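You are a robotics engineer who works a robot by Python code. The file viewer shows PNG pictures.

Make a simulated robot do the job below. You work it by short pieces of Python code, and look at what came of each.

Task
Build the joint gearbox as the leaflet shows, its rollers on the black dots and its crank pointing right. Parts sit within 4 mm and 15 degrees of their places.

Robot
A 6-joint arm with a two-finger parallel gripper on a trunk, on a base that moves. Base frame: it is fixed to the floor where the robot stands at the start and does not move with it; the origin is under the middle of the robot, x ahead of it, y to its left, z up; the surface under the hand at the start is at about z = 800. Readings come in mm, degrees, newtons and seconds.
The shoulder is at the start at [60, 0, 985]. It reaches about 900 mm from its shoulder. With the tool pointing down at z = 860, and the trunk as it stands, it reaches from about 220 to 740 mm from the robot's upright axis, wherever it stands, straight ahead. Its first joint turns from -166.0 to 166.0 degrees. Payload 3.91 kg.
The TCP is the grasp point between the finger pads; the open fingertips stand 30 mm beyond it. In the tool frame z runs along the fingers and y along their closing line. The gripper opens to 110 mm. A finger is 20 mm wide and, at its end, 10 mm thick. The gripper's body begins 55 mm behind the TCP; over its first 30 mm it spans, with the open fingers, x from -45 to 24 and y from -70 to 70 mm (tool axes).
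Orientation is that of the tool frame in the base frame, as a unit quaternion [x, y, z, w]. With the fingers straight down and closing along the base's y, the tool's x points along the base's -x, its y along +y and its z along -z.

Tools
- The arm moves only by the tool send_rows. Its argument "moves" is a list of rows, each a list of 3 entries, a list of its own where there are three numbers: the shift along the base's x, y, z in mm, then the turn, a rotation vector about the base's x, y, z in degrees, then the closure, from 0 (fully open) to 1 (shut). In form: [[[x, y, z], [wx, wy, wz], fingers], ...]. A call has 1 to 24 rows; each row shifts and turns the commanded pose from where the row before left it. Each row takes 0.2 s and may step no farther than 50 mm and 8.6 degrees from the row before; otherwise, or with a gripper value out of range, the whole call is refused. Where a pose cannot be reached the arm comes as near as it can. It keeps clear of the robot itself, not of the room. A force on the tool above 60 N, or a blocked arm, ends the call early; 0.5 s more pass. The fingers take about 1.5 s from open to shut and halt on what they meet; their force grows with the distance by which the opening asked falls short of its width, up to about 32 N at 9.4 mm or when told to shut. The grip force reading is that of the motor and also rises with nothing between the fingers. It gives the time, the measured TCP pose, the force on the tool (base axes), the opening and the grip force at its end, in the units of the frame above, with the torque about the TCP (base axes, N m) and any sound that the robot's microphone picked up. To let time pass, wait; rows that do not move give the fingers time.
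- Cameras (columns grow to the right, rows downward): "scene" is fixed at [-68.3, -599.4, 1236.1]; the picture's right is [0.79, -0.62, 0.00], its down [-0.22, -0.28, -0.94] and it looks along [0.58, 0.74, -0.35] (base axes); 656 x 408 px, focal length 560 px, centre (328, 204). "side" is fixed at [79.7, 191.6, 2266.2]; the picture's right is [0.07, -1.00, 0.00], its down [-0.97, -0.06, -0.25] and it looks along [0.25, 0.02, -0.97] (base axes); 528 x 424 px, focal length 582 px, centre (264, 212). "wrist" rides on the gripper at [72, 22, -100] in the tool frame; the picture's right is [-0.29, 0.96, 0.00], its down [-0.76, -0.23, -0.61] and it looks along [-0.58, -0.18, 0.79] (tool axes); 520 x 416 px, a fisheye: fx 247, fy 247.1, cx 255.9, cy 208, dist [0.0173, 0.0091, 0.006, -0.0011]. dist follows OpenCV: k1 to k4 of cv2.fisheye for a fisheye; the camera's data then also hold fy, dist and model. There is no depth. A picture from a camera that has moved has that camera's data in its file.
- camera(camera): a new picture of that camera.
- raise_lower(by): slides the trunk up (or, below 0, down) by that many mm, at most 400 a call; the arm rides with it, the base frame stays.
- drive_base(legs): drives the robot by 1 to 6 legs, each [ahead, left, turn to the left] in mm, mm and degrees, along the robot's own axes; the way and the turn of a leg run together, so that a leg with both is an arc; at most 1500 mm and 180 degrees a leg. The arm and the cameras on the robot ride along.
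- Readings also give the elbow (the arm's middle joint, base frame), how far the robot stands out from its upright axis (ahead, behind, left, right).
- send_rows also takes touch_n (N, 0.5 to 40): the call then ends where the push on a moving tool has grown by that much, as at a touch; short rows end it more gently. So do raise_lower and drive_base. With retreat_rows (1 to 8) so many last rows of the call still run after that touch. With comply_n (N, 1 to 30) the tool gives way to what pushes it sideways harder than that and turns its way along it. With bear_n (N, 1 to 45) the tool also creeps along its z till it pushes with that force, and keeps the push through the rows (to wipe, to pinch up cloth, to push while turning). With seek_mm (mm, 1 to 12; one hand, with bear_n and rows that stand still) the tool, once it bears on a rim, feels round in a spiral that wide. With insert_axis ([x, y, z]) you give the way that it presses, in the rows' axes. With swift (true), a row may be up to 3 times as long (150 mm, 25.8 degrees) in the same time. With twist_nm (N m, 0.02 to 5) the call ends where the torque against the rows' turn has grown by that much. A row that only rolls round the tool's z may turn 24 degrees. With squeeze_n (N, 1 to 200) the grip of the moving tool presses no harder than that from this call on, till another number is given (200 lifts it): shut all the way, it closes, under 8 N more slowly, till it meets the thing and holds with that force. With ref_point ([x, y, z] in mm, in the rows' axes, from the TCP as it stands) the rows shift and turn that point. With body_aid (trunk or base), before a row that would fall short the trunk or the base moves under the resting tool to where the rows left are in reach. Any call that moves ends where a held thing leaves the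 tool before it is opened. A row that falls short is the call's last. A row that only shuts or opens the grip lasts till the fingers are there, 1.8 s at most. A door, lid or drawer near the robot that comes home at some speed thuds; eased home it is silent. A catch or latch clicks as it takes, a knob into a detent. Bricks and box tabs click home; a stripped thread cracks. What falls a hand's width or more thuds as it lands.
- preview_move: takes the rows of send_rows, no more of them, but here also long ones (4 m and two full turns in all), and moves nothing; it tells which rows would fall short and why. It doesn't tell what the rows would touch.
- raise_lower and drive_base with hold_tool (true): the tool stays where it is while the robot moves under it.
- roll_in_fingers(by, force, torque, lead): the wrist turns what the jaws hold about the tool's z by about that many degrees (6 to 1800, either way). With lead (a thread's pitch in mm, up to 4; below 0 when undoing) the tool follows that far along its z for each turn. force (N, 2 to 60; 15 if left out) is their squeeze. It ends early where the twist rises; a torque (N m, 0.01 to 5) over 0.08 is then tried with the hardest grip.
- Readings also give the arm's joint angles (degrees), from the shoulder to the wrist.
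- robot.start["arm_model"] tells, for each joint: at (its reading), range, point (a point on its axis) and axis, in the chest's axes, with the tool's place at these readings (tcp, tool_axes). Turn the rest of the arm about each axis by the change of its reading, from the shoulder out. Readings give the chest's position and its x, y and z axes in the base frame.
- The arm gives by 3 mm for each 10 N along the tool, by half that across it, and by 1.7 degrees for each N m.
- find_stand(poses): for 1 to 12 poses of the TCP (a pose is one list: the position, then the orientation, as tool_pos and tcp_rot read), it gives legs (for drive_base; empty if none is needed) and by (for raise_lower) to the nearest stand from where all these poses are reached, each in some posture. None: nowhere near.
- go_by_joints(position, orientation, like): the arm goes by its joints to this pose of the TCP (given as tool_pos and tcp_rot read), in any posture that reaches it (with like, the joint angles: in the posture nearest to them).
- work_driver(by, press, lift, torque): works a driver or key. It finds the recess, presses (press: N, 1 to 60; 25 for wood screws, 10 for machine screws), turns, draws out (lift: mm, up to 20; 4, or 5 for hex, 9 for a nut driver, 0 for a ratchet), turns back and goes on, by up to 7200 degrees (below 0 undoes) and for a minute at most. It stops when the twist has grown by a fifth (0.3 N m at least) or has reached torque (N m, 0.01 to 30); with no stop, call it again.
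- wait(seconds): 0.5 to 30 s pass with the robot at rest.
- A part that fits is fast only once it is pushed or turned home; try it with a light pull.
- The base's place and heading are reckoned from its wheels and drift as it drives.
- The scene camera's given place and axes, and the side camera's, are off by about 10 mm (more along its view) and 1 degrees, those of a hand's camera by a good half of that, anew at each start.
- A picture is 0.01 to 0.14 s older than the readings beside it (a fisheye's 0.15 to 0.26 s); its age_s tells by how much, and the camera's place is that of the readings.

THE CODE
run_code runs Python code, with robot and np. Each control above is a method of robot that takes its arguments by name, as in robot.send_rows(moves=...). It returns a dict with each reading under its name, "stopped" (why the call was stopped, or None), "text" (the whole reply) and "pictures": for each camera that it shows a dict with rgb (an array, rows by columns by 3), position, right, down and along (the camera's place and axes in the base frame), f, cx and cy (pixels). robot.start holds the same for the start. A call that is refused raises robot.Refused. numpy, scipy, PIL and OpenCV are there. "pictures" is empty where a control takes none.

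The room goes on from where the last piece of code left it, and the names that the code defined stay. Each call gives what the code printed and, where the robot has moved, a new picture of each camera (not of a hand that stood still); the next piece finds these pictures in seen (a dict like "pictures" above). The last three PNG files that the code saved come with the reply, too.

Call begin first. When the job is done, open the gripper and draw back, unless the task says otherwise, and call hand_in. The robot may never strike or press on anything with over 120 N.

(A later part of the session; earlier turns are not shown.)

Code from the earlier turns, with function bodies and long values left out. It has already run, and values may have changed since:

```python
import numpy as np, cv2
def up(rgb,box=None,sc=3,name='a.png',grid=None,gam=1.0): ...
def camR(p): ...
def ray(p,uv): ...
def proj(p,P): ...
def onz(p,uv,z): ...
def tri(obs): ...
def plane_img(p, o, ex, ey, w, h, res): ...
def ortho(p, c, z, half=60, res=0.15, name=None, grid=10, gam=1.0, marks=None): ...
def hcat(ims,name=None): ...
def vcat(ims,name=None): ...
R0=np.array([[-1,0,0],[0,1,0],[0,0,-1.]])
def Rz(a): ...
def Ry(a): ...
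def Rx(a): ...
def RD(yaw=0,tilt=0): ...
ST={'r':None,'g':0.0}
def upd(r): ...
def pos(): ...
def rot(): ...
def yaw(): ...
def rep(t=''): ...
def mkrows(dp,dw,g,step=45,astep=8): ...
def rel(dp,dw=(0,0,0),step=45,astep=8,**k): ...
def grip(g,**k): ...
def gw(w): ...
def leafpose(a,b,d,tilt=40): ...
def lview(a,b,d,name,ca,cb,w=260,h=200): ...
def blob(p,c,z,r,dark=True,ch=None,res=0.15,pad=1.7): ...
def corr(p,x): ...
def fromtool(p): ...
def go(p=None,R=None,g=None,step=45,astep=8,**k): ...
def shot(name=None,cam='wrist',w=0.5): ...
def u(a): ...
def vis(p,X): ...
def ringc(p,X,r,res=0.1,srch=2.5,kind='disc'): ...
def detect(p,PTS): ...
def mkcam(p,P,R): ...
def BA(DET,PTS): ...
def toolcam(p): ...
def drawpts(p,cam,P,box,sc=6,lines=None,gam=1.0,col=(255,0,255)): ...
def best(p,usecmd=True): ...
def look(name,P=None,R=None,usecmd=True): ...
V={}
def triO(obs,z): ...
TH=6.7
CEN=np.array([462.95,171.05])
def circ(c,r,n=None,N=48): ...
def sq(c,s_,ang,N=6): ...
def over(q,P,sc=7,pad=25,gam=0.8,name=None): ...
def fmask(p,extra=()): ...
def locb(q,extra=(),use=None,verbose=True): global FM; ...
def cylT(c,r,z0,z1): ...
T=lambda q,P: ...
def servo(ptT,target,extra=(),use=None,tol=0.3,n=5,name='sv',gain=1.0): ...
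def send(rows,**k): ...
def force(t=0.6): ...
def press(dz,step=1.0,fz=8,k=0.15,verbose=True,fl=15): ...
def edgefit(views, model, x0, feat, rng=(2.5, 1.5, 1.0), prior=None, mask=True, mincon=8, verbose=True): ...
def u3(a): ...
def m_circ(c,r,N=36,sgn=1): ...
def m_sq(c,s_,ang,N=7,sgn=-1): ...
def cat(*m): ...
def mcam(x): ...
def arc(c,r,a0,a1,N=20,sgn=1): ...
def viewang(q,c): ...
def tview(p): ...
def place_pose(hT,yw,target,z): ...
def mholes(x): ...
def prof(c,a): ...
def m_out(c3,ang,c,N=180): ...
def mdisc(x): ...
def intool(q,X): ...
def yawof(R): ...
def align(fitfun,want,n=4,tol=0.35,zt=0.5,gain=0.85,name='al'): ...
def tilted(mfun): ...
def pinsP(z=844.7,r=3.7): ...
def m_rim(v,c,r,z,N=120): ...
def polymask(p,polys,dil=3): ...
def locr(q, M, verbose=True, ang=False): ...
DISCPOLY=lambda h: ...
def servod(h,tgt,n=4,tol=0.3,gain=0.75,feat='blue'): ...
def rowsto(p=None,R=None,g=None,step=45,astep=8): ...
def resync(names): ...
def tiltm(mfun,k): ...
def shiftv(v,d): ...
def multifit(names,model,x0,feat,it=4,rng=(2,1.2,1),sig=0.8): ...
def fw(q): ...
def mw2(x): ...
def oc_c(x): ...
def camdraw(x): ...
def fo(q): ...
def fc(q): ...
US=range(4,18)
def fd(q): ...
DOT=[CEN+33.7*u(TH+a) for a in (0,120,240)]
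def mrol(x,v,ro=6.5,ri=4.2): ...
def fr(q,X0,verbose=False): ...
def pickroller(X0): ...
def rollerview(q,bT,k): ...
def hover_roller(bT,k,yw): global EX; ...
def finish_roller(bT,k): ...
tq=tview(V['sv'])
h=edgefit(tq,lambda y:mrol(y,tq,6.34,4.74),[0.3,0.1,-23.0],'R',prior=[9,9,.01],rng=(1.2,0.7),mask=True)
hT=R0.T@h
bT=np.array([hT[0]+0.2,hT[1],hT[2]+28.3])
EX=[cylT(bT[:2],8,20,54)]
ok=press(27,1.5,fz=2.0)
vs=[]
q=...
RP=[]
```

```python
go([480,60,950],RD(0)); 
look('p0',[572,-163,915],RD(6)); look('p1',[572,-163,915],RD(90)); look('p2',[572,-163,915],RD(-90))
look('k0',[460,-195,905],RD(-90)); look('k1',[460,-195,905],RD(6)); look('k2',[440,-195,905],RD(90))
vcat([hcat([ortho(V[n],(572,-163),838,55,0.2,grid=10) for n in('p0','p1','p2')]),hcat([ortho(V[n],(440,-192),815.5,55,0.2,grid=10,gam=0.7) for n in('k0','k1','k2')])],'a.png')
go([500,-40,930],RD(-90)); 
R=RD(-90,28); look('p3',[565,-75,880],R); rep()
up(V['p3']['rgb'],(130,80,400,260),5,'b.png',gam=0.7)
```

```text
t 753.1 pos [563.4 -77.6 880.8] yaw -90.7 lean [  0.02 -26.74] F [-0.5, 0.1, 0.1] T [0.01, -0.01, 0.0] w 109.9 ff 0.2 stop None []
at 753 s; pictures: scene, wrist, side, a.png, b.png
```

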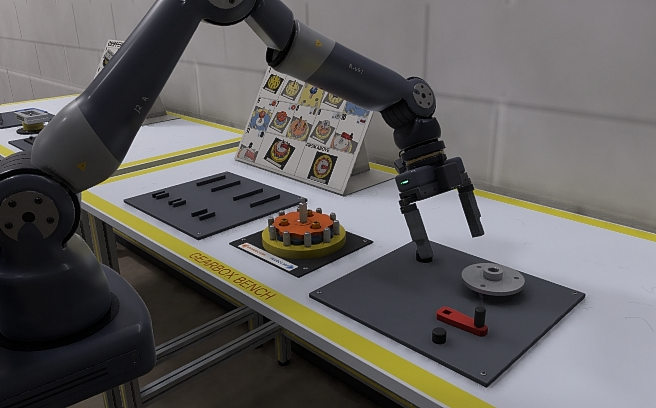

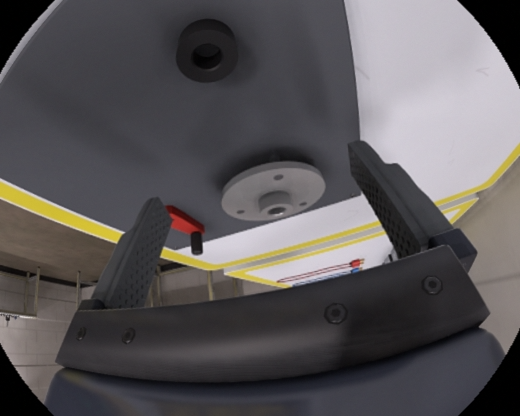

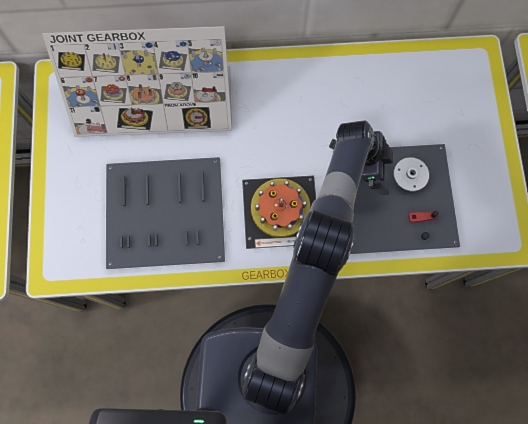

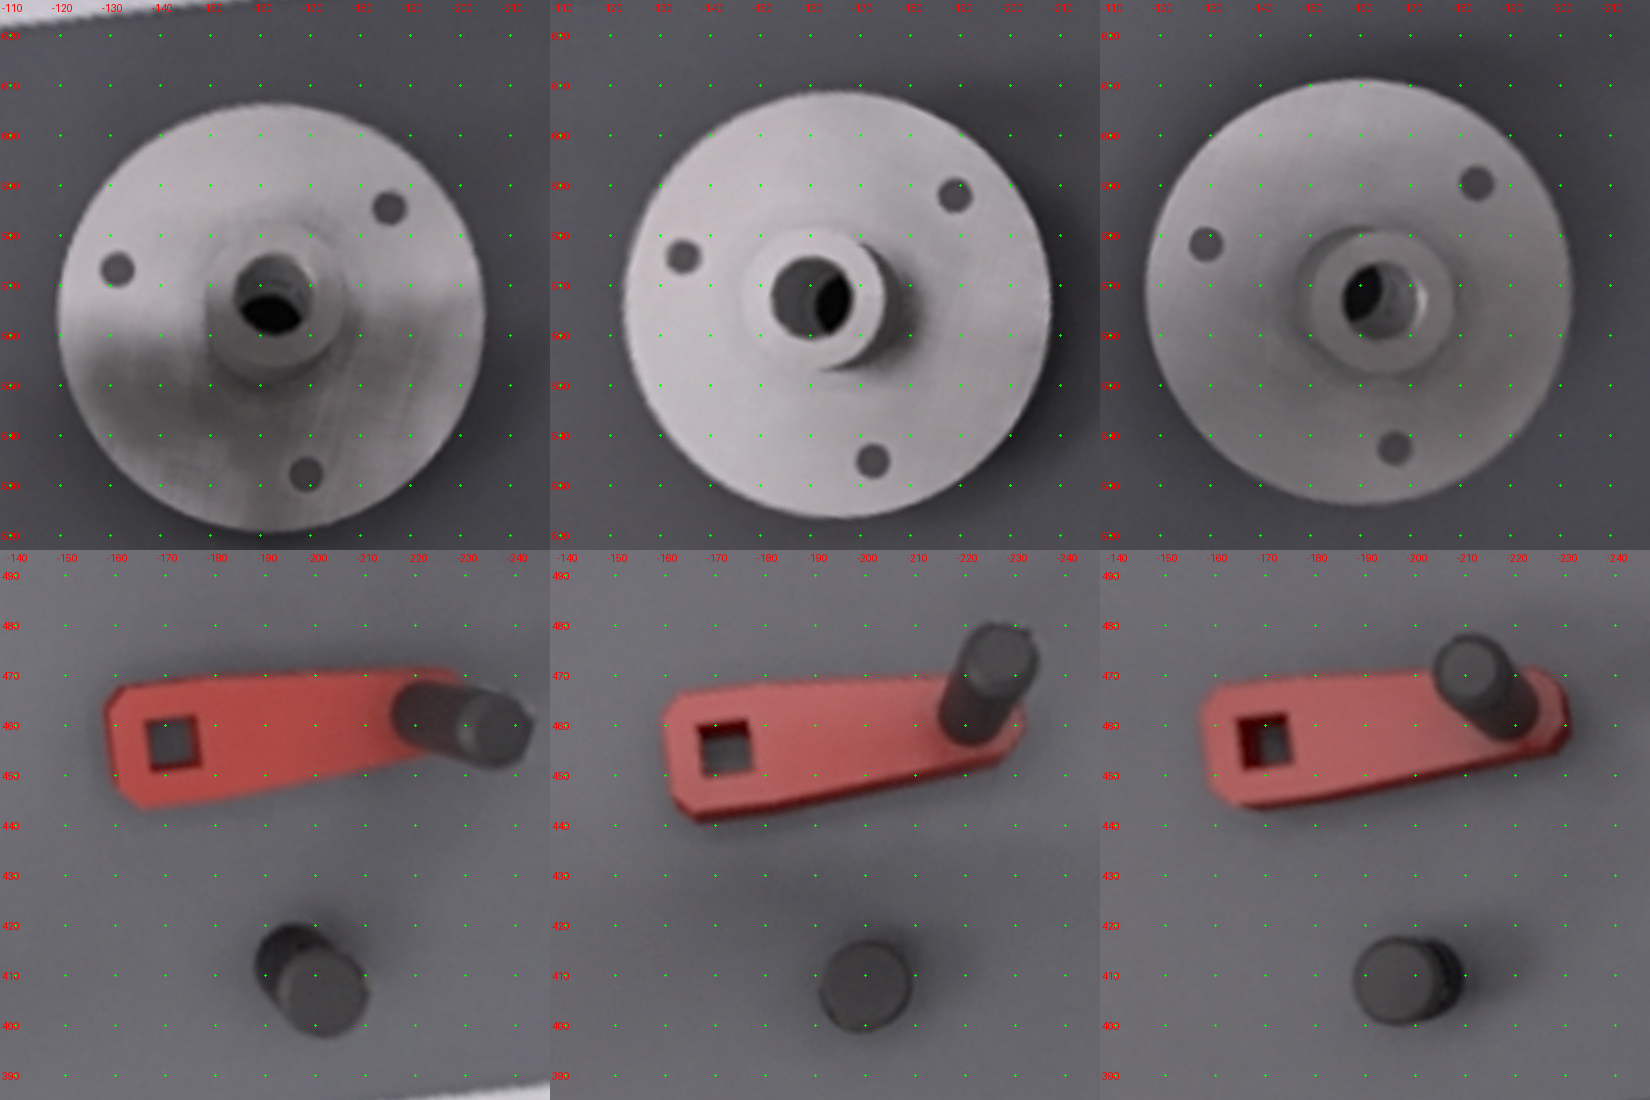

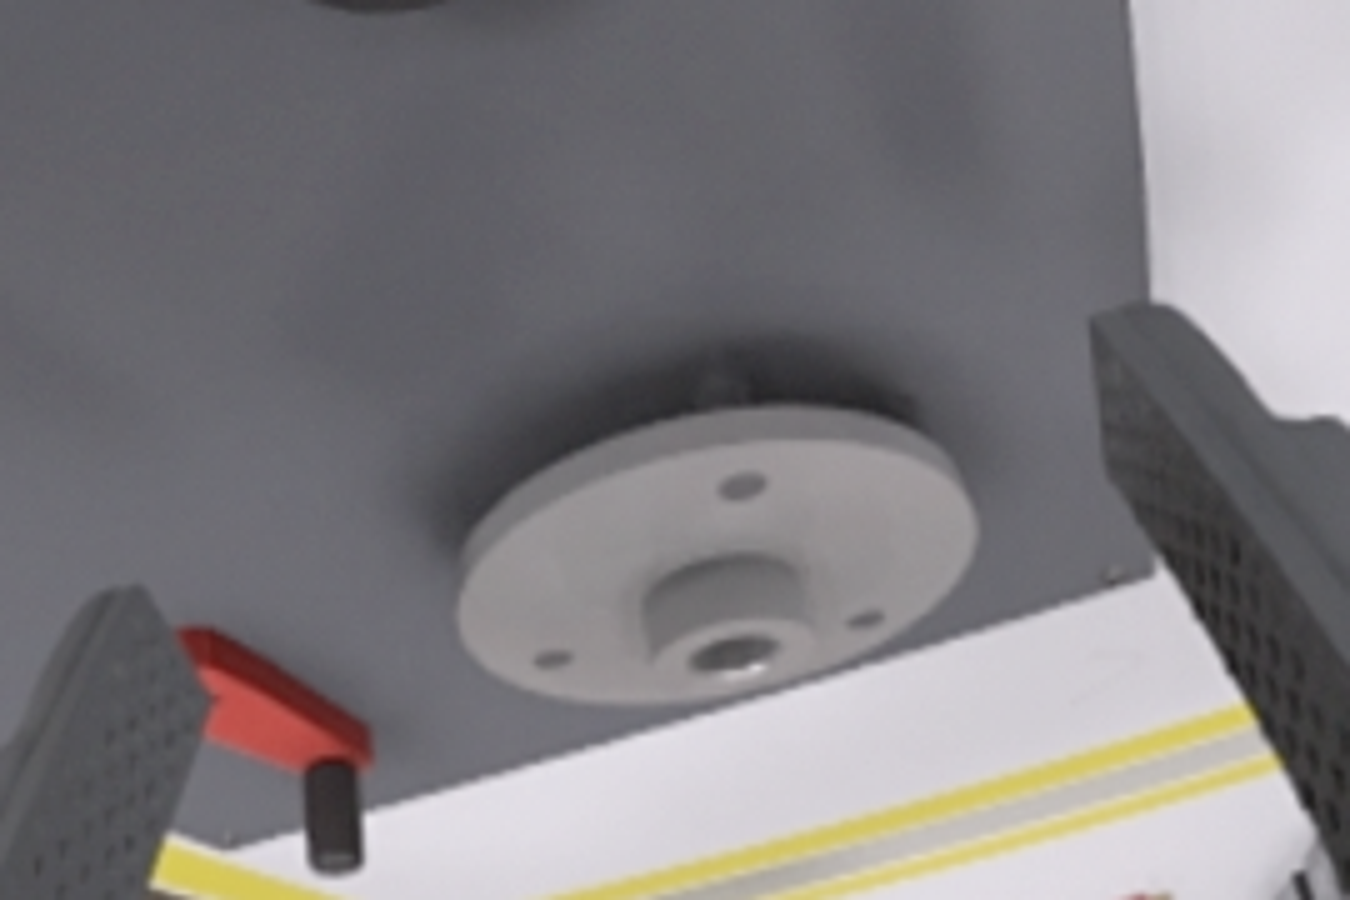

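```python
go([540,-110,920],RD(-60))
def mpl(x): # x,y,z,ang,Rp,Rd,rd
    return cat(m_circ(x[:3],x[4],60),*[m_circ(x[:3]+x[5]*u3(x[3]+120*k),x[6],16,-1) for k in range(3)])
print(triO([('p0',(563.5,-162)),('p1',(566.2,-165.3)),('p2',(568.6,-159.8))],838), triO([('p0',(568,-162.7)),('p1',(567.5,-160.2)),('p2',(567,-164.5))],838))
xp,vv=multifit(['p0','p1','p2'],mpl,[567.5,-163.3,830,42,44.5,33.7,3.5],'lum',rng=(3,1.5,1))
def mhub(y,v,ri=7.9,ro=13.9):
    va=viewang(v,y); return arc(y[:3],ri,va-85,va+85,18,-1)
for v in vv: print(edgefit(v,lambda y:mhub([xp[0],xp[1],y[0]],v,y[1]),[842,8],'lum'))
hcat([over(v,np.vstack([mpl(xp)[0],circ([xp[0],xp[1],842],8),circ([xp[0],xp[1],842],14)]),4.5,8) for v in vv],'a.png')
v=V['p3']; P=np.vstack([mpl(xp)[0],circ(xp[:3]-[0,0,6],xp[4]),circ([xp[0],xp[1],842],14)]+[circ([*(xp[:2]+33.7*u(xp[3]+120*k)),z],4,N=12) for k in range(3) for z in (807.5,)])
over(v,P,9,10,gam=0.5,name='b.png')
```

```text
(array([ 566.93, -162.52,  830.41]), [0.53, 0.33, 0.47]) (array([ 567.09, -162.4 ,  841.96]), [0.63, 0.4, 0.76])
  fit [ 566.72 -162.7   830.7    42.73   44.5    33.58    3.56] n 324 of 324 med px 0.08
[[-0.68 -0.08  0.32]
 [ 0.1   0.21 -0.01]
 [ 0.58 -0.13 -0.31]]
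  fit [841.27   7.32] n 18 of 18 med px 0.15
[841.27   7.32]
  fit [843.18   8.08] n 18 of 18 med px 0.08
[843.18   8.08]
  fit [842.64   7.81] n 18 of 18 med px 0.13
[842.64   7.81]
at 755 s; pictures: scene, wrist, side, a.png, b.png
```

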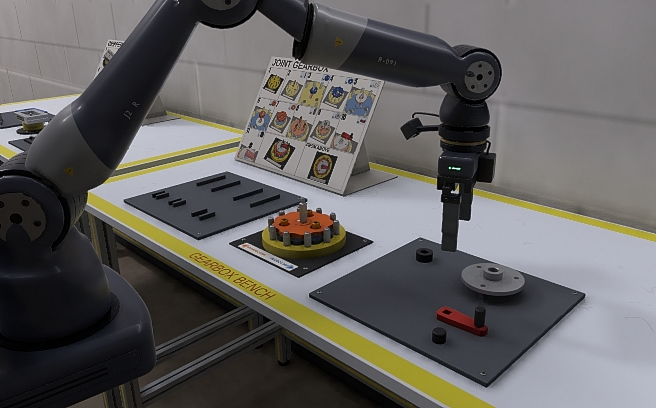

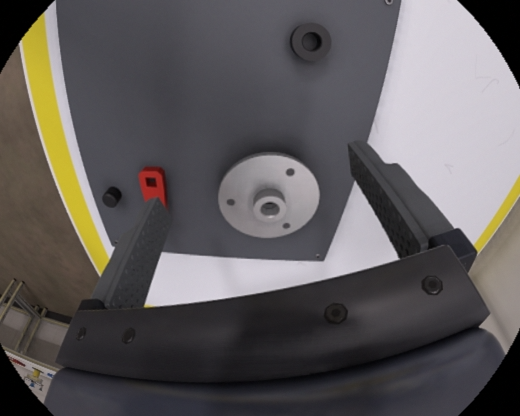

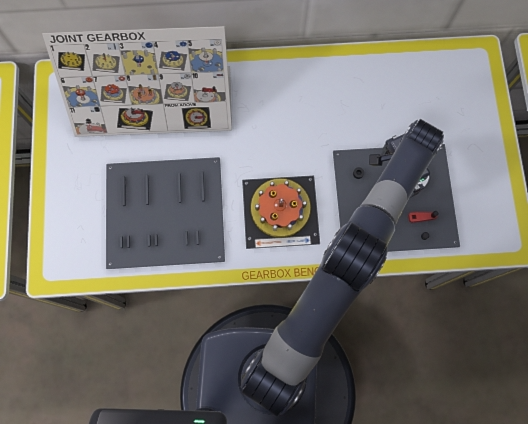

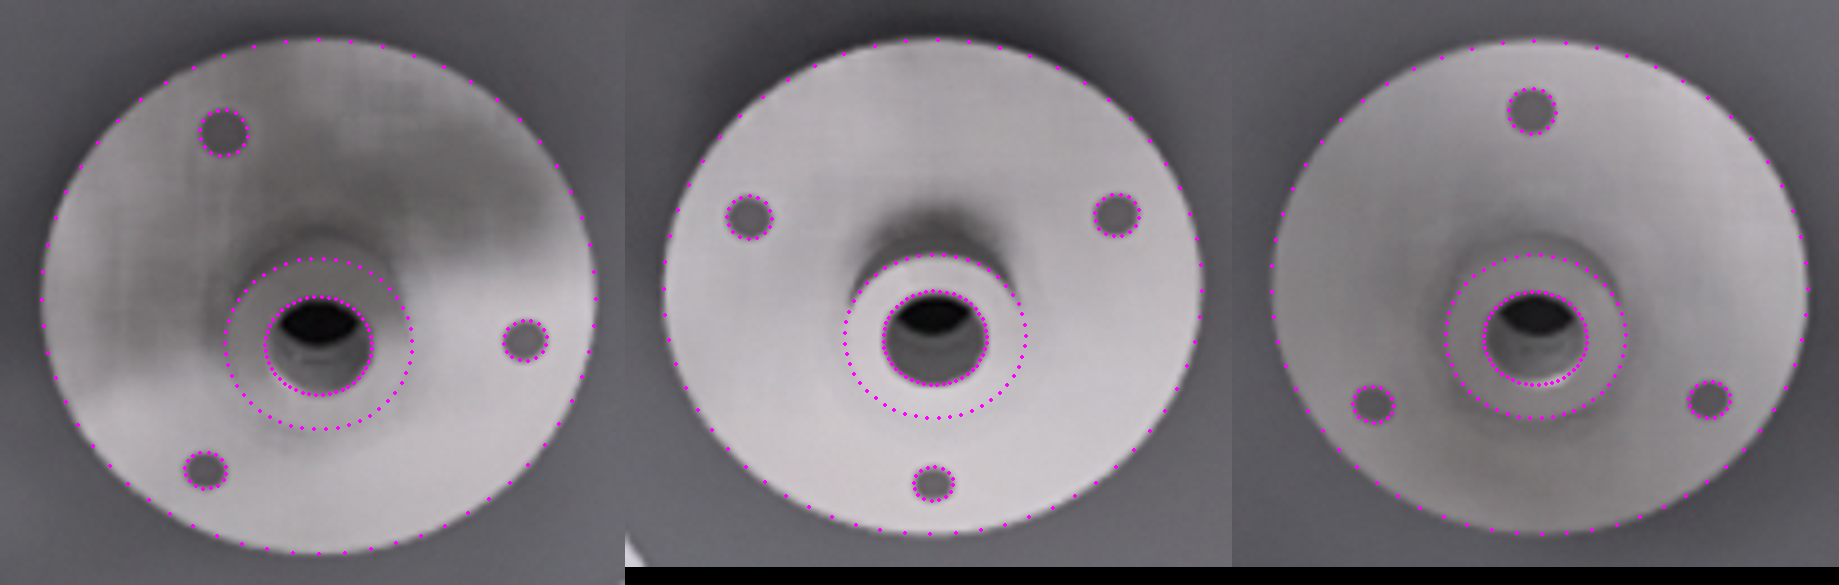

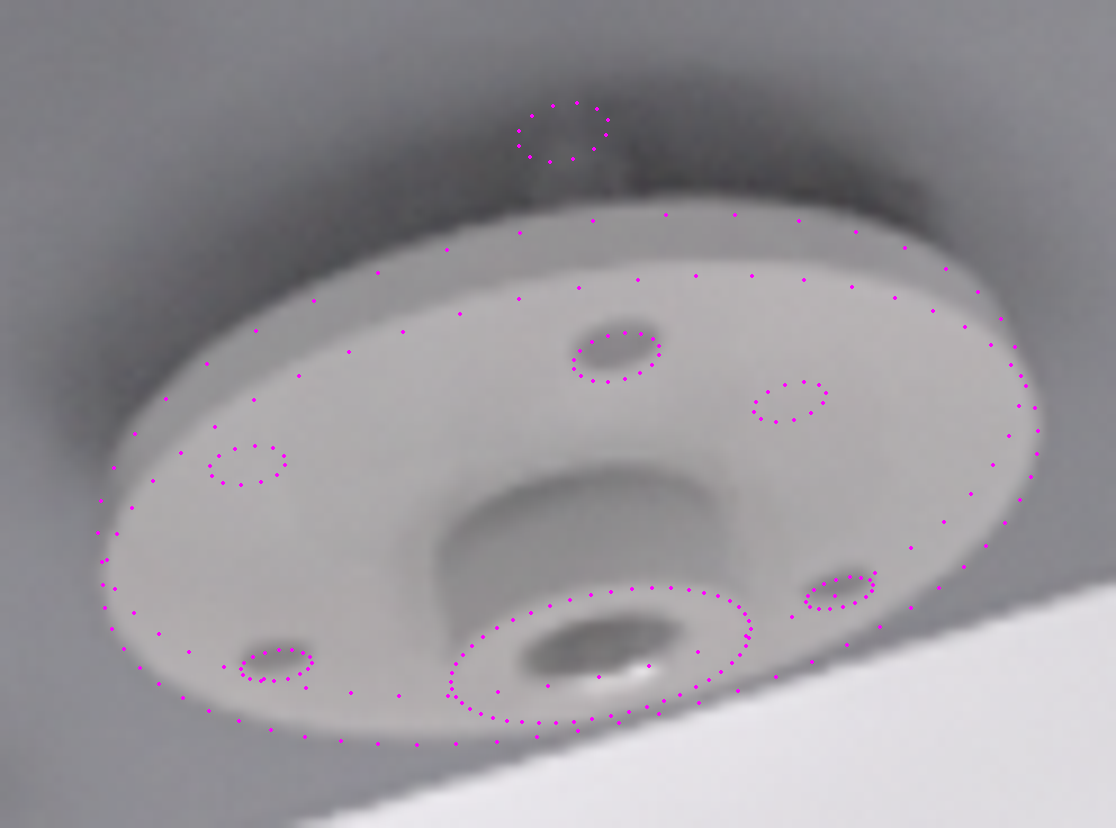

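```python
def mpl2(x,v):
    va=viewang(v,x); 
    return cat(m_rimc(v,x[:3],44.5),*[m_circ(x[:3]+33.6*u3(x[3]+120*k),3.56,16,-1) for k in range(3)])
def m_rimc(v,c,r):
    return m_circ(c,r,72)
xp4=np.array([566.7,-162.7,830.5,42.73])
def fp(q):
    x=edgefit(q,lambda y:mpl2(y,q),xp4,'lum',prior=[9,9,9,9],verbose=False,mincon=5); return x[:3],x
grip(gw(42))
go([566.7,-162.7,890],RD(72.7))
q,x=align(fp,[0,0.2,46],n=2,tol=0.6,zt=2,gain=0.95); xp4=x
rel([0,0,-11],step=2,touch_n=2.5); rep()
q,x=align(fp,[0,0.2,32.5],n=4,tol=0.5,zt=0.7,gain=0.7); print(force())
over(q,np.vstack([mpl2(x,q)[0],circ(x[:3]+[0,0,12],14),circ(x[:3]+[0,0,12],8)]),6,10,name='a.png')
```

```text
in tool [-2.82 -0.35 60.43] yaw 72.24 lean [-0.1  -0.21] [ 567.32 -162.23  830.13   42.64]
 in tool [ 0.15  0.56 46.39] yaw 72.25 lean [-0.12 -0.12] [ 566.9  -162.37  830.     42.7 ]
 t 763.9 pos [ 566.9 -163.3  864. ] yaw 72.3 lean [-0.09 -0.07] F [0.4, 0.2, -0.1] T [0.0, -0.02, -0.02] w 41.8 ff 0.0 stop None []
 in tool [ 0.43  0.77 36.  ] yaw 72.28 lean [-0.15 -0.17] [ 566.35 -162.67  828.84   42.73]
 in tool [-0.26  0.41 33.16] yaw 72.29 lean [-0.12 -0.16] [ 566.92 -162.02  830.1    42.73]
(array([ 0.5, -0.8, -0.2]), array([ 0.03,  0.02, -0.03]))
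at 766 s; pictures: scene, wrist, side, a.png
```

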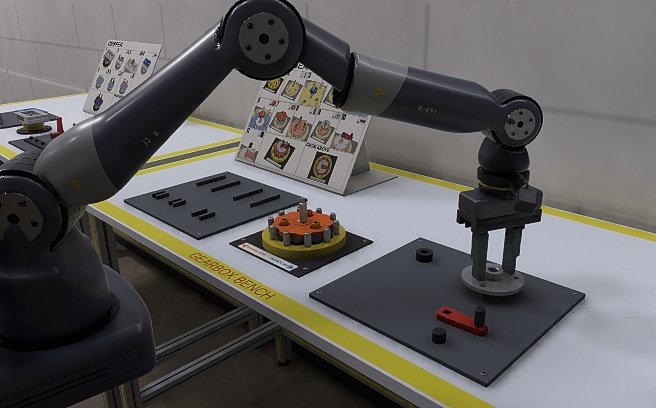

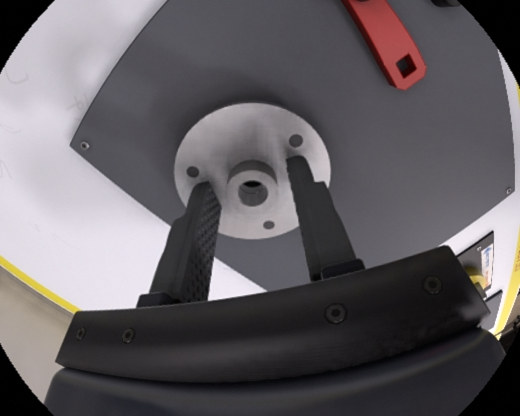

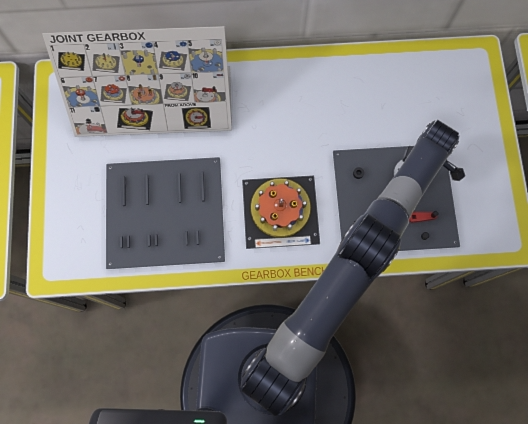

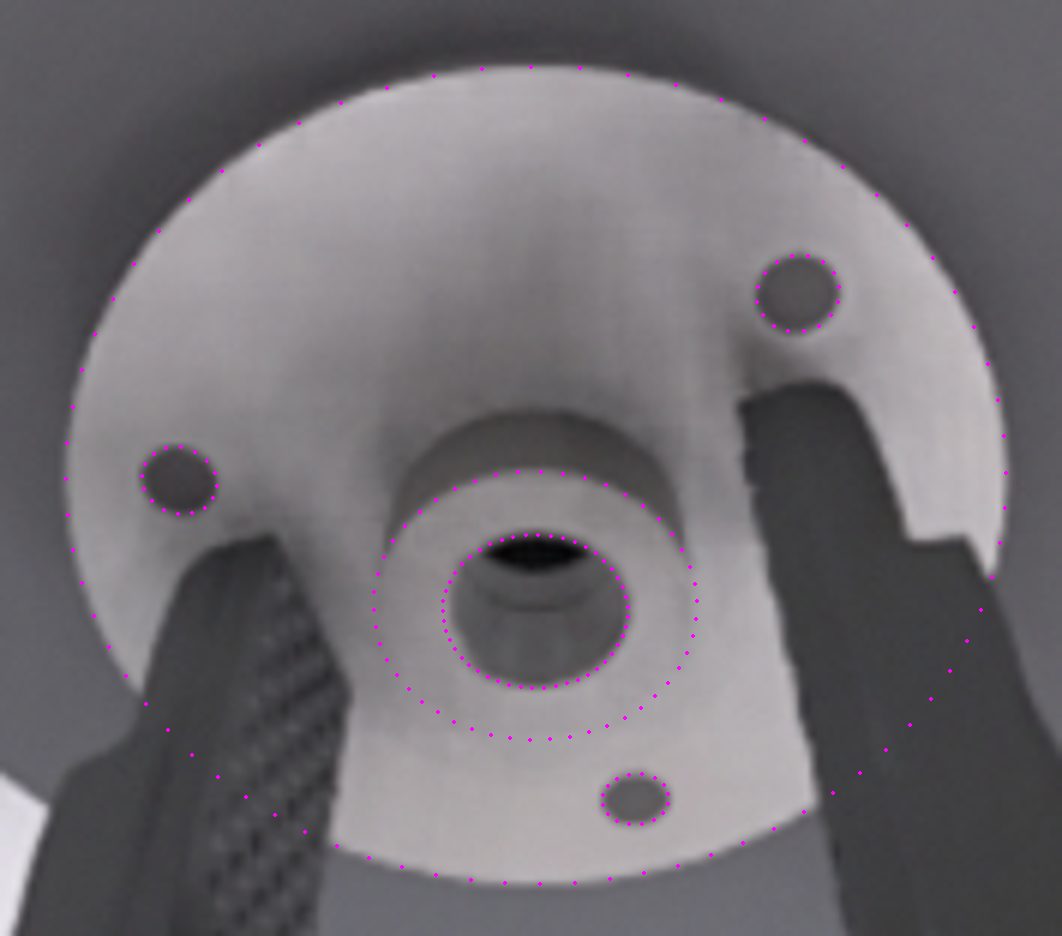

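```python
grip(1,squeeze_n=30); rep()
q=look('p4'); X,x=fp(q); t=intool(q,X); print(t,x[3]-yawof(q['R']))
rel([0,0,10],step=3); rel([0,0,30],step=12); rep()
mpt=tilted(lambda y:mpl2(y,q))
tq=tview(look('p5')); hp=edgefit(tq,mpt,[*(R0@t),x[3]-yawof(q['R']),0,0],'lum',mincon=5)
hT=R0.T@hp[:3]; yw=TH-hp[3]; print(hT,yw)
PT=np.mean([r[:2] for r in RP],0); print(PT-CEN)
ang=np.mean([np.degrees(np.arctan2(*( (RP[k][:2]-PT)*[1,-1])))-120*k+(360 if k==2 else 0) for k in range(3)]); print('roller angle',ang)
PT=(PT+CEN)/2; yw=ang-hp[3]
go([560,-150,965],step=20); go(*place_pose(hT,yw,PT,965),step=30,astep=6); go(*place_pose(hT,yw,PT,930),step=10,touch_n=3)
EX=[cylT(hT[:2],45,hT[2],hT[2]+7)]
q=servo(hT,PT,EX,use=US,n=3,tol=0.5,gain=0.8); print(yawof(q['R']),yw)
hp2=edgefit(tview(q),mpt,hp,'lum',mincon=5)
over(q,np.vstack([T(q,mpt(hp)[0]@R0),pinsP()]),6,10,name='a.png')
```

```text
t 766.8 pos [ 566.8 -163.4  863.5] yaw 72.3 lean [-0.09 -0.07] F [-0.9, -0.6, -0.5] T [0.01, -0.01, -0.05] w 26.5 ff 32.4 stop None []
[-0.86  0.19 33.41] -29.53528006854961
 t 769.4 pos [ 566.6 -162.2  903.8] yaw 72.3 lean [-0.09 -0.07] F [0.2, 0.3, -1.0] T [-0.02, 0.03, -0.01] w 26.5 ff 31.8 stop None []
  fit [  0.89   0.18 -33.45 -29.56  -0.17  -0.2 ] n 94 of 120 med px 0.09
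[-0.89  0.18 33.45] 36.258806860990966
[-0.48 -0.07]
roller angle 6.255073298909359
 servo err [1.26 3.01] z 896.89 lean [-0.27  0.12] P-cmd [-1.11 -3.08  0.34]
 servo err [0.14 0.55] z 896.9 lean [-0.34  0.04] P-cmd [-0.96 -2.98  0.35]
 servo err [0.18 0.54] z 896.94 lean [-0.33  0.04] P-cmd [-1.11 -3.4   0.4 ]
35.35648777251131 35.81388015990032
  fit [  0.97   0.16 -33.49 -29.58  -0.2   -0.29] n 86 of 120 med px 0.10
at 779 s; pictures: scene, wrist, side, a.png
```

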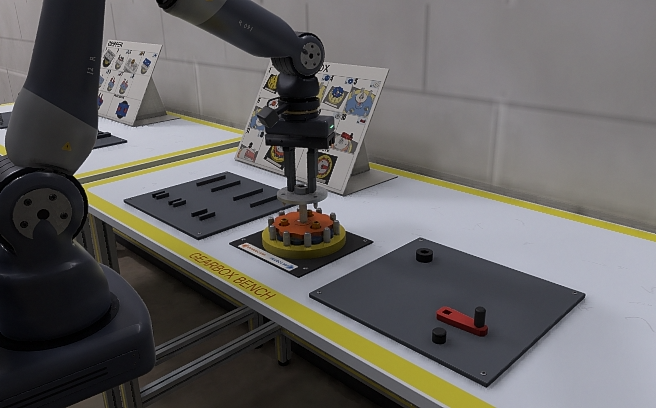

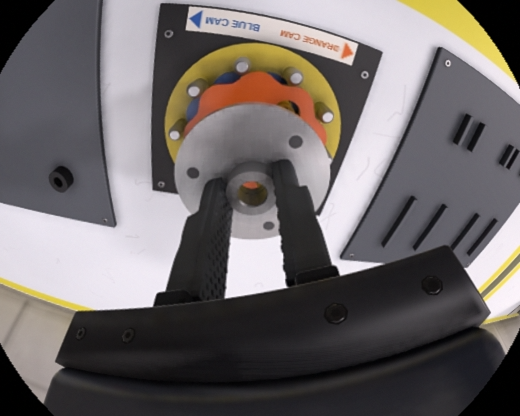

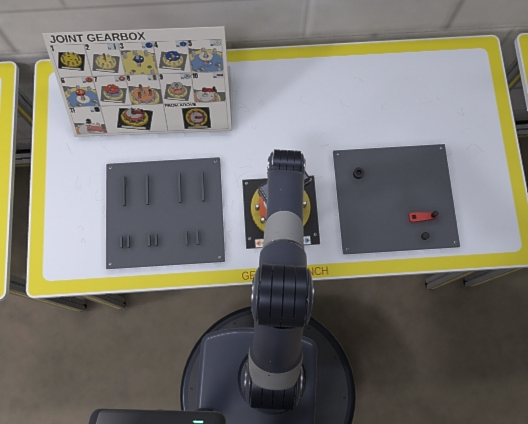

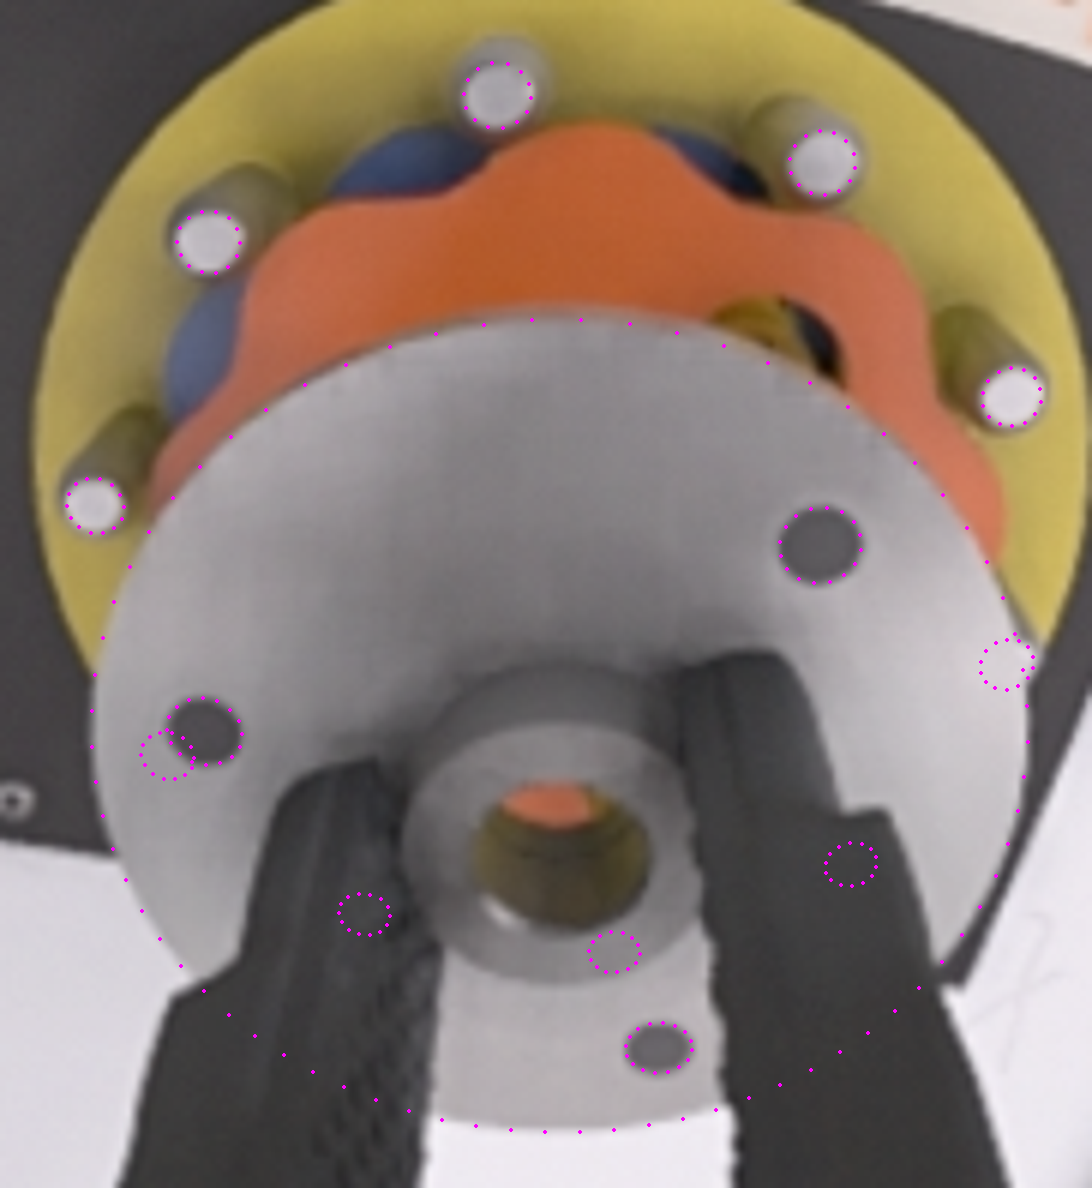

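```python
ST['cp']=ST['cp']+(q['P']-q['cp'])*0.9
rel([0.1,0.4,-12],[0,0,0.55],step=3,touch_n=3); rep()
q=servo(hT,PT,EX,use=US,n=3,tol=0.45,gain=0.7); print(yawof(q['R'])+hp[3])
ok=press(10,1.25,fz=2.0); print(ok)
q=servo(hT,PT,EX,use=US,n=2,tol=0.6,gain=0.6); print(yawof(q['R'])+hp[3])
hp2=edgefit(tview(q),mpt,hp,'lum',mincon=5)
over(q,np.vstack([T(q,mpt(hp)[0]@R0),pinsP()]),4.5,10,name='a.png')
sc=robot.camera(camera='scene')['pictures']['scene']; up(sc['rgb'],(255,175,355,260),10,'b.png',gam=0.7)
```

```text
t 780.2 pos [462.3 171.9 917.6] yaw 36.0 lean [-0.36  0.  ] F [-0.4, 0.4, -1.6] T [0.0, 0.0, 0.01] w 26.5 ff 32.6 stop None []
 servo err [-0.83 -0.72] z 884.15 lean [-0.19  0.07] P-cmd [ 0.72  0.49 -0.75]
 servo err [ 0.4  -0.31] z 883.13 lean [-0.22 -0.09] P-cmd [ 0.09  0.68 -1.78]
 servo err [ 0.41 -0.31] z 883.24 lean [-0.22 -0.09] P-cmd [-0.2   0.89 -1.66]
6.392192983015576
  cz 917.1 pos [462.1 170.  917.2] F [-0.6 -0.3 -1.9] T [ 0.02  0.   -0.03] w 26.5
  cz 915.9 pos [462.5 170.9 916.1] F [-0.2  0.  -0.6] T [ 0.02  0.05 -0.01] w 26.5
  cz 914.6 pos [461.8 169.9 914.3] F [ 0.3  1.1 -1.4] T [ 0.    0.01 -0.02] w 26.5
  cz 913.4 pos [462.6 170.4 912.9] F [ 0.   0.3 -1.1] T [-0.04 -0.02 -0.01] w 26.5
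  cz 912.1 pos [462.3 170.4 911.5] F [ 0.9  0.5 -0.9] T [-0.02 -0.04 -0.02] w 26.5
  cz 910.9 pos [463.5 171.  911.2] F [-0.2  0.4 -1.6] T [-0.02  0.   -0.01] w 26.5
  cz 909.6 pos [462.4 171.4 909.7] F [-0.3  0.4 -0.6] T [ 0.03 -0.02 -0.01] w 26.5
  cz 908.4 pos [461.3 169.9 907.2] F [ 0.1 -1.  -0.9] T [ 0.02  0.03 -0.02] w 26.5
True
 servo err [-0.18  0.66] z 875.25 lean [-0.25  0.06] P-cmd [ 0.27 -0.33  0.34]
 servo err [-0.84  0.26] z 875.3 lean [-0.31 -0.02] P-cmd [ 1.08 -0.27  0.4 ]
6.393828203880297
  fit [  0.91   0.19 -33.42 -29.62  -0.27  -0.32] n 88 of 120 med px 0.11
at 791 s; pictures: scene, wrist, side, a.png, b.png
```

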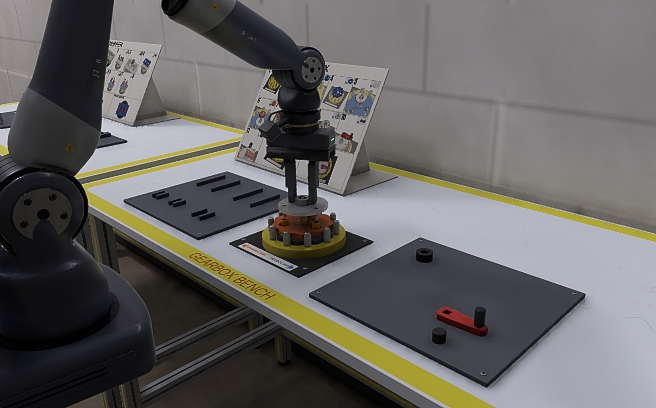

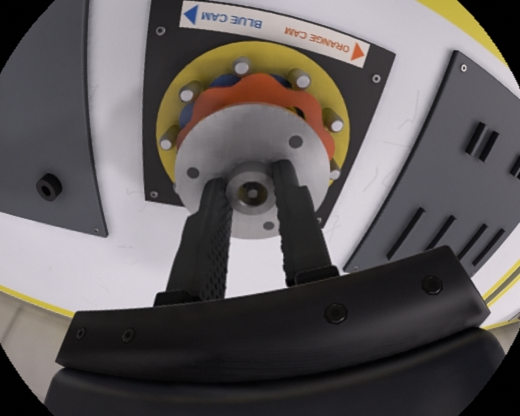

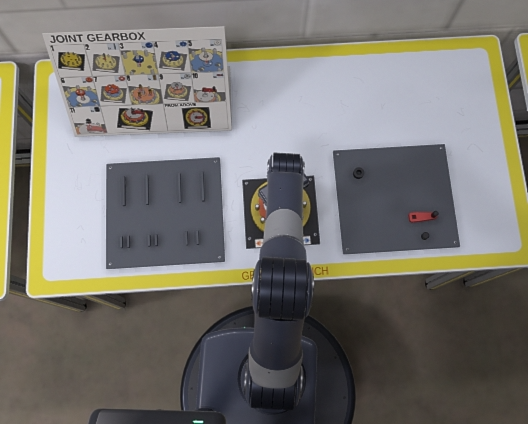

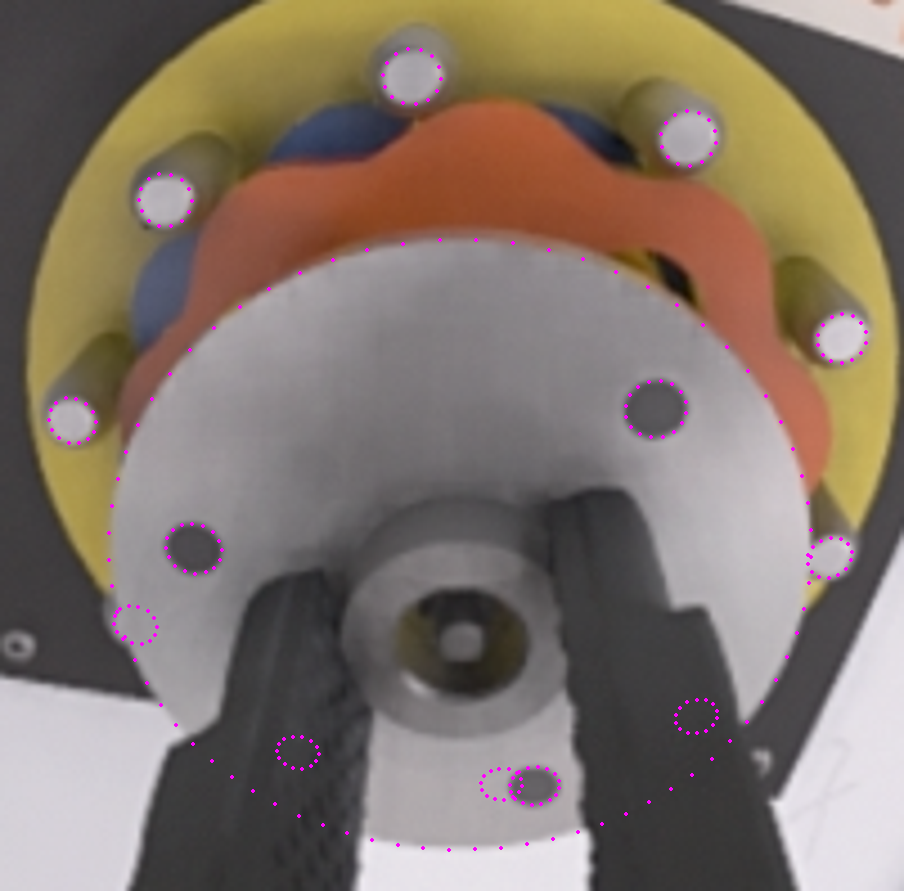

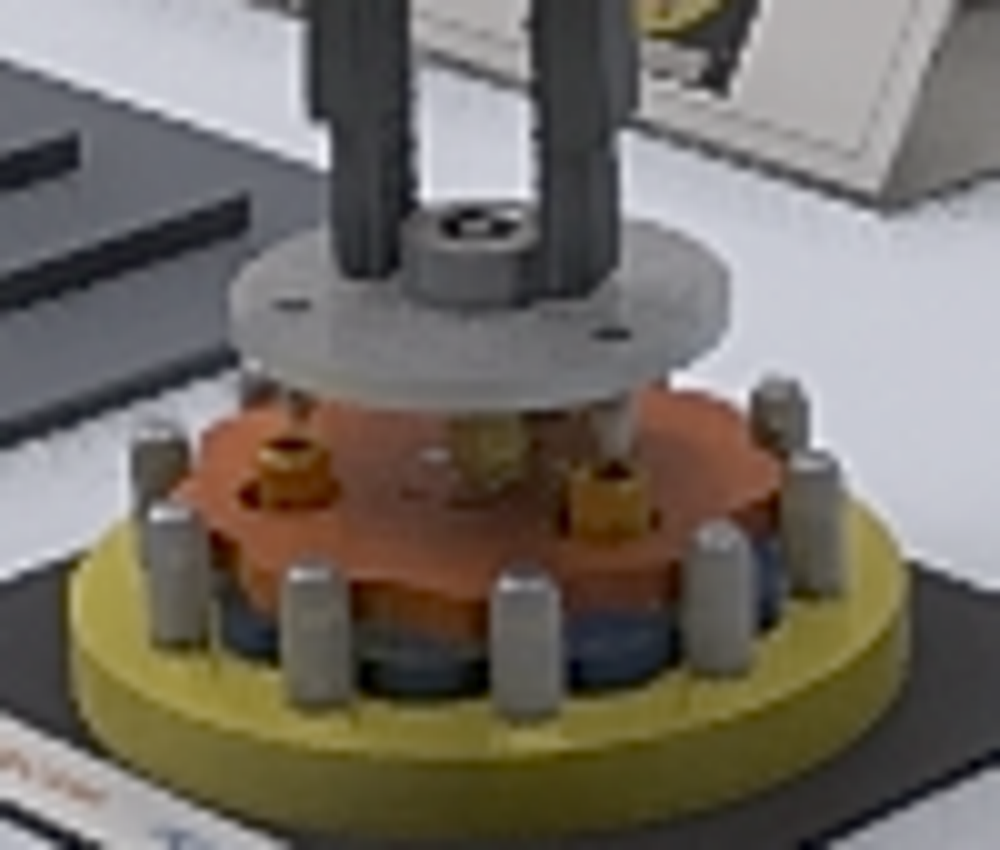

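```python
rel([-0.4,0.2,0])
ok=press(25,1.25,fz=3.0); print(ok)
q=servo(hT,PT,EX,use=US,n=1); print(yawof(q['R'])+hp[3])
hp2=edgefit(tview(q),mpt,hp,'lum',mincon=5)
sc=robot.camera(camera='scene')['pictures']['scene']; up(sc['rgb'],(255,175,355,260),10,'b.png',gam=0.7)
```

```text
cz 907.1 pos [461.7 170.4 905.7] F [ 0.3 -0.3 -1.6] T [-0.04 -0.01  0.01] w 26.5
  cz 905.9 pos [462.8 169.7 906.5] F [-0.6 -0.1 -0.5] T [0.01 0.   0.  ] w 26.5
  cz 904.6 pos [462.5 171.1 905.1] F [ 1.1  0.  -0.9] T [ 0.02 -0.02 -0.02] w 26.5
  cz 903.4 pos [461.9 170.8 903.5] F [ 1.1 -0.4 -0.8] T [-0.01  0.02  0.02] w 26.5
  cz 902.1 pos [461.4 170.7 901.8] F [ 0.1 -0.6 -0.8] T [0.04 0.02 0.01] w 26.5
  cz 900.9 pos [463.9 172.  900.3] F [-1.  -0.1 -1.7] T [-0.02  0.    0.02] w 26.5
  cz 899.6 pos [461.6 170.5 899.7] F [ 0.3 -1.  -0.4] T [-0.05 -0.02 -0.04] w 26.5
  cz 898.4 pos [462.5 172.1 897.9] F [-0.4  0.7 -2.4] T [ 0.01 -0.05  0.  ] w 26.5
  cz 897.1 pos [462.3 172.4 898.6] F [-1.2 -0.7 -0.9] T [0. 0. 0.] w 26.5
  cz 895.9 pos [462.2 171.3 897.9] F [ 0.2 -0.3 -1.3] T [0.   0.06 0.01] w 26.5
  cz 894.6 pos [460.7 172.5 895.1] F [ 0.3  0.7 -1.2] T [ 0.01  0.03 -0.01] w 26.5
  cz 893.4 pos [462.2 170.3 893.6] F [ 0.3 -0.6 -0.8] T [-0.02  0.   -0.01] w 26.5
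  cz 892.1 pos [463.5 170.2 892.6] F [-0.5 -0.5 -0.8] T [0.04 0.01 0.02] w 26.5
  cz 890.9 pos [463.4 170.6 892.3] F [-0.3 -0.3 -0.7] T [0.01 0.   0.04] w 26.5
  cz 889.6 pos [463.7 172.  889.6] F [-0.4 -1.1 -0.6] T [-0.04  0.02 -0.03] w 26.5
  cz 888.4 pos [463.8 171.3 890.2] F [-0.9 -1.3 -0.1] T [-0.01  0.02 -0.01] w 26.5
  cz 887.1 pos [463.7 170.4 889.3] F [-1.3 -1.3  2.1] T [0.03 0.   0.  ] w 26.5
  cz 885.9 pos [463.2 170.6 889.3] F [1.  0.3 4.2] T [-0.02 -0.01 -0.01] w 26.5
False
 servo err [-0.83 -0.4 ] z 855.41 lean [-0.18  0.06] P-cmd [1.72 0.85 3.01]
6.390530368554302
  fit [  0.93   0.18 -33.47 -29.62  -0.27  -0.29] n 91 of 120 med px 0.11
at 809 s; pictures: scene, wrist, side, b.png
```

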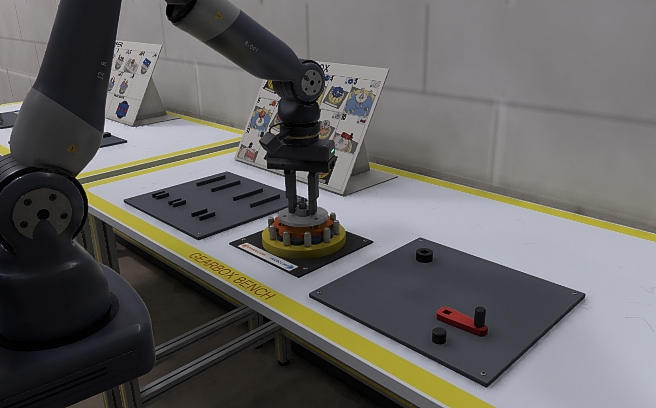

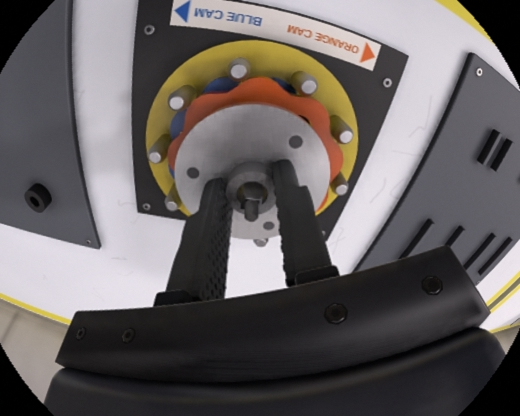

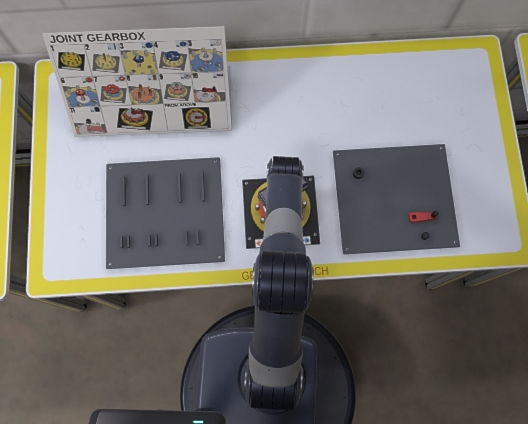

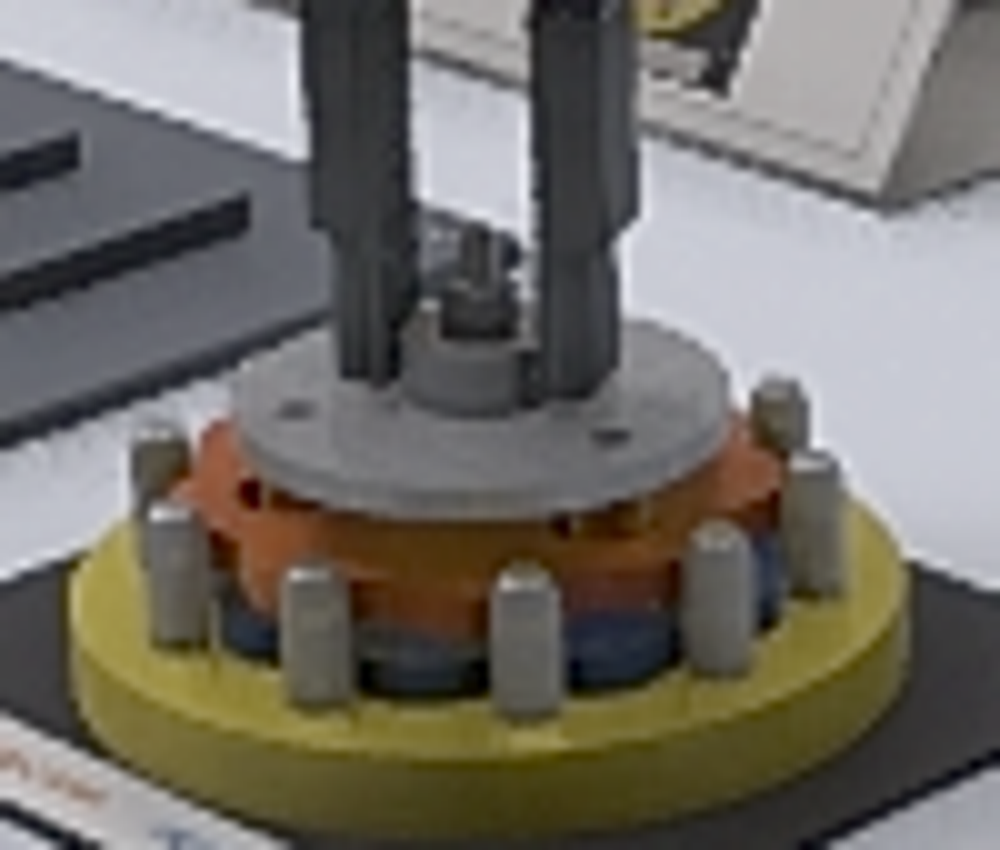

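```python
rel([-0.4,-0.2,2.6]); grip(gw(40)); rel([0,0,20],step=6,touch_n=5); rel([0,0,40],step=20)
q=locb(look('g0',[CEN[0]+50,CEN[1]-20,945],RD(0)),use=US,verbose=False)
x=edgefit(q,tilted(lambda y:mpl2(y,q)),[*CEN,855.4,TH,0,0],'lum',mincon=5); print(x[:2]-CEN)
im1=ortho(q,CEN,855.4,55,0.15)
go([460,0,950],RD(-45)); go([456,-171,890],RD(TH-90))
def mcr(x): # hole x,y,z, angle, side, half width
    a=u3(x[3]); b=u3(x[3]+90); c=np.array(x[:3])
    return m_sq(c,x[4],x[3])
q=look('k3')
xk,vv=multifit(['k0','k1','k2','k3'],mcr,[456.3,-171,815.5,6.7,10.3],'red')
hcat([im1,ortho(vv[3],(459,-195),xk[2],45,0.12,grid=10,gam=0.8)],'a.png')
```

```text
fit [462.95 170.42 855.75   6.44  -0.07   0.06] n 120 of 120 med px 0.07
[ 0.   -0.63]
  fit [ 455.91 -171.42  815.37    6.95   10.02] n 112 of 112 med px 0.08
[[ 0.38 -0.29  0.03]
 [-0.52 -0.77 -0.07]
 [ 0.87  1.54 -0.  ]
 [-0.73 -0.49  0.05]]
at 818 s; pictures: scene, wrist, side, a.png
```

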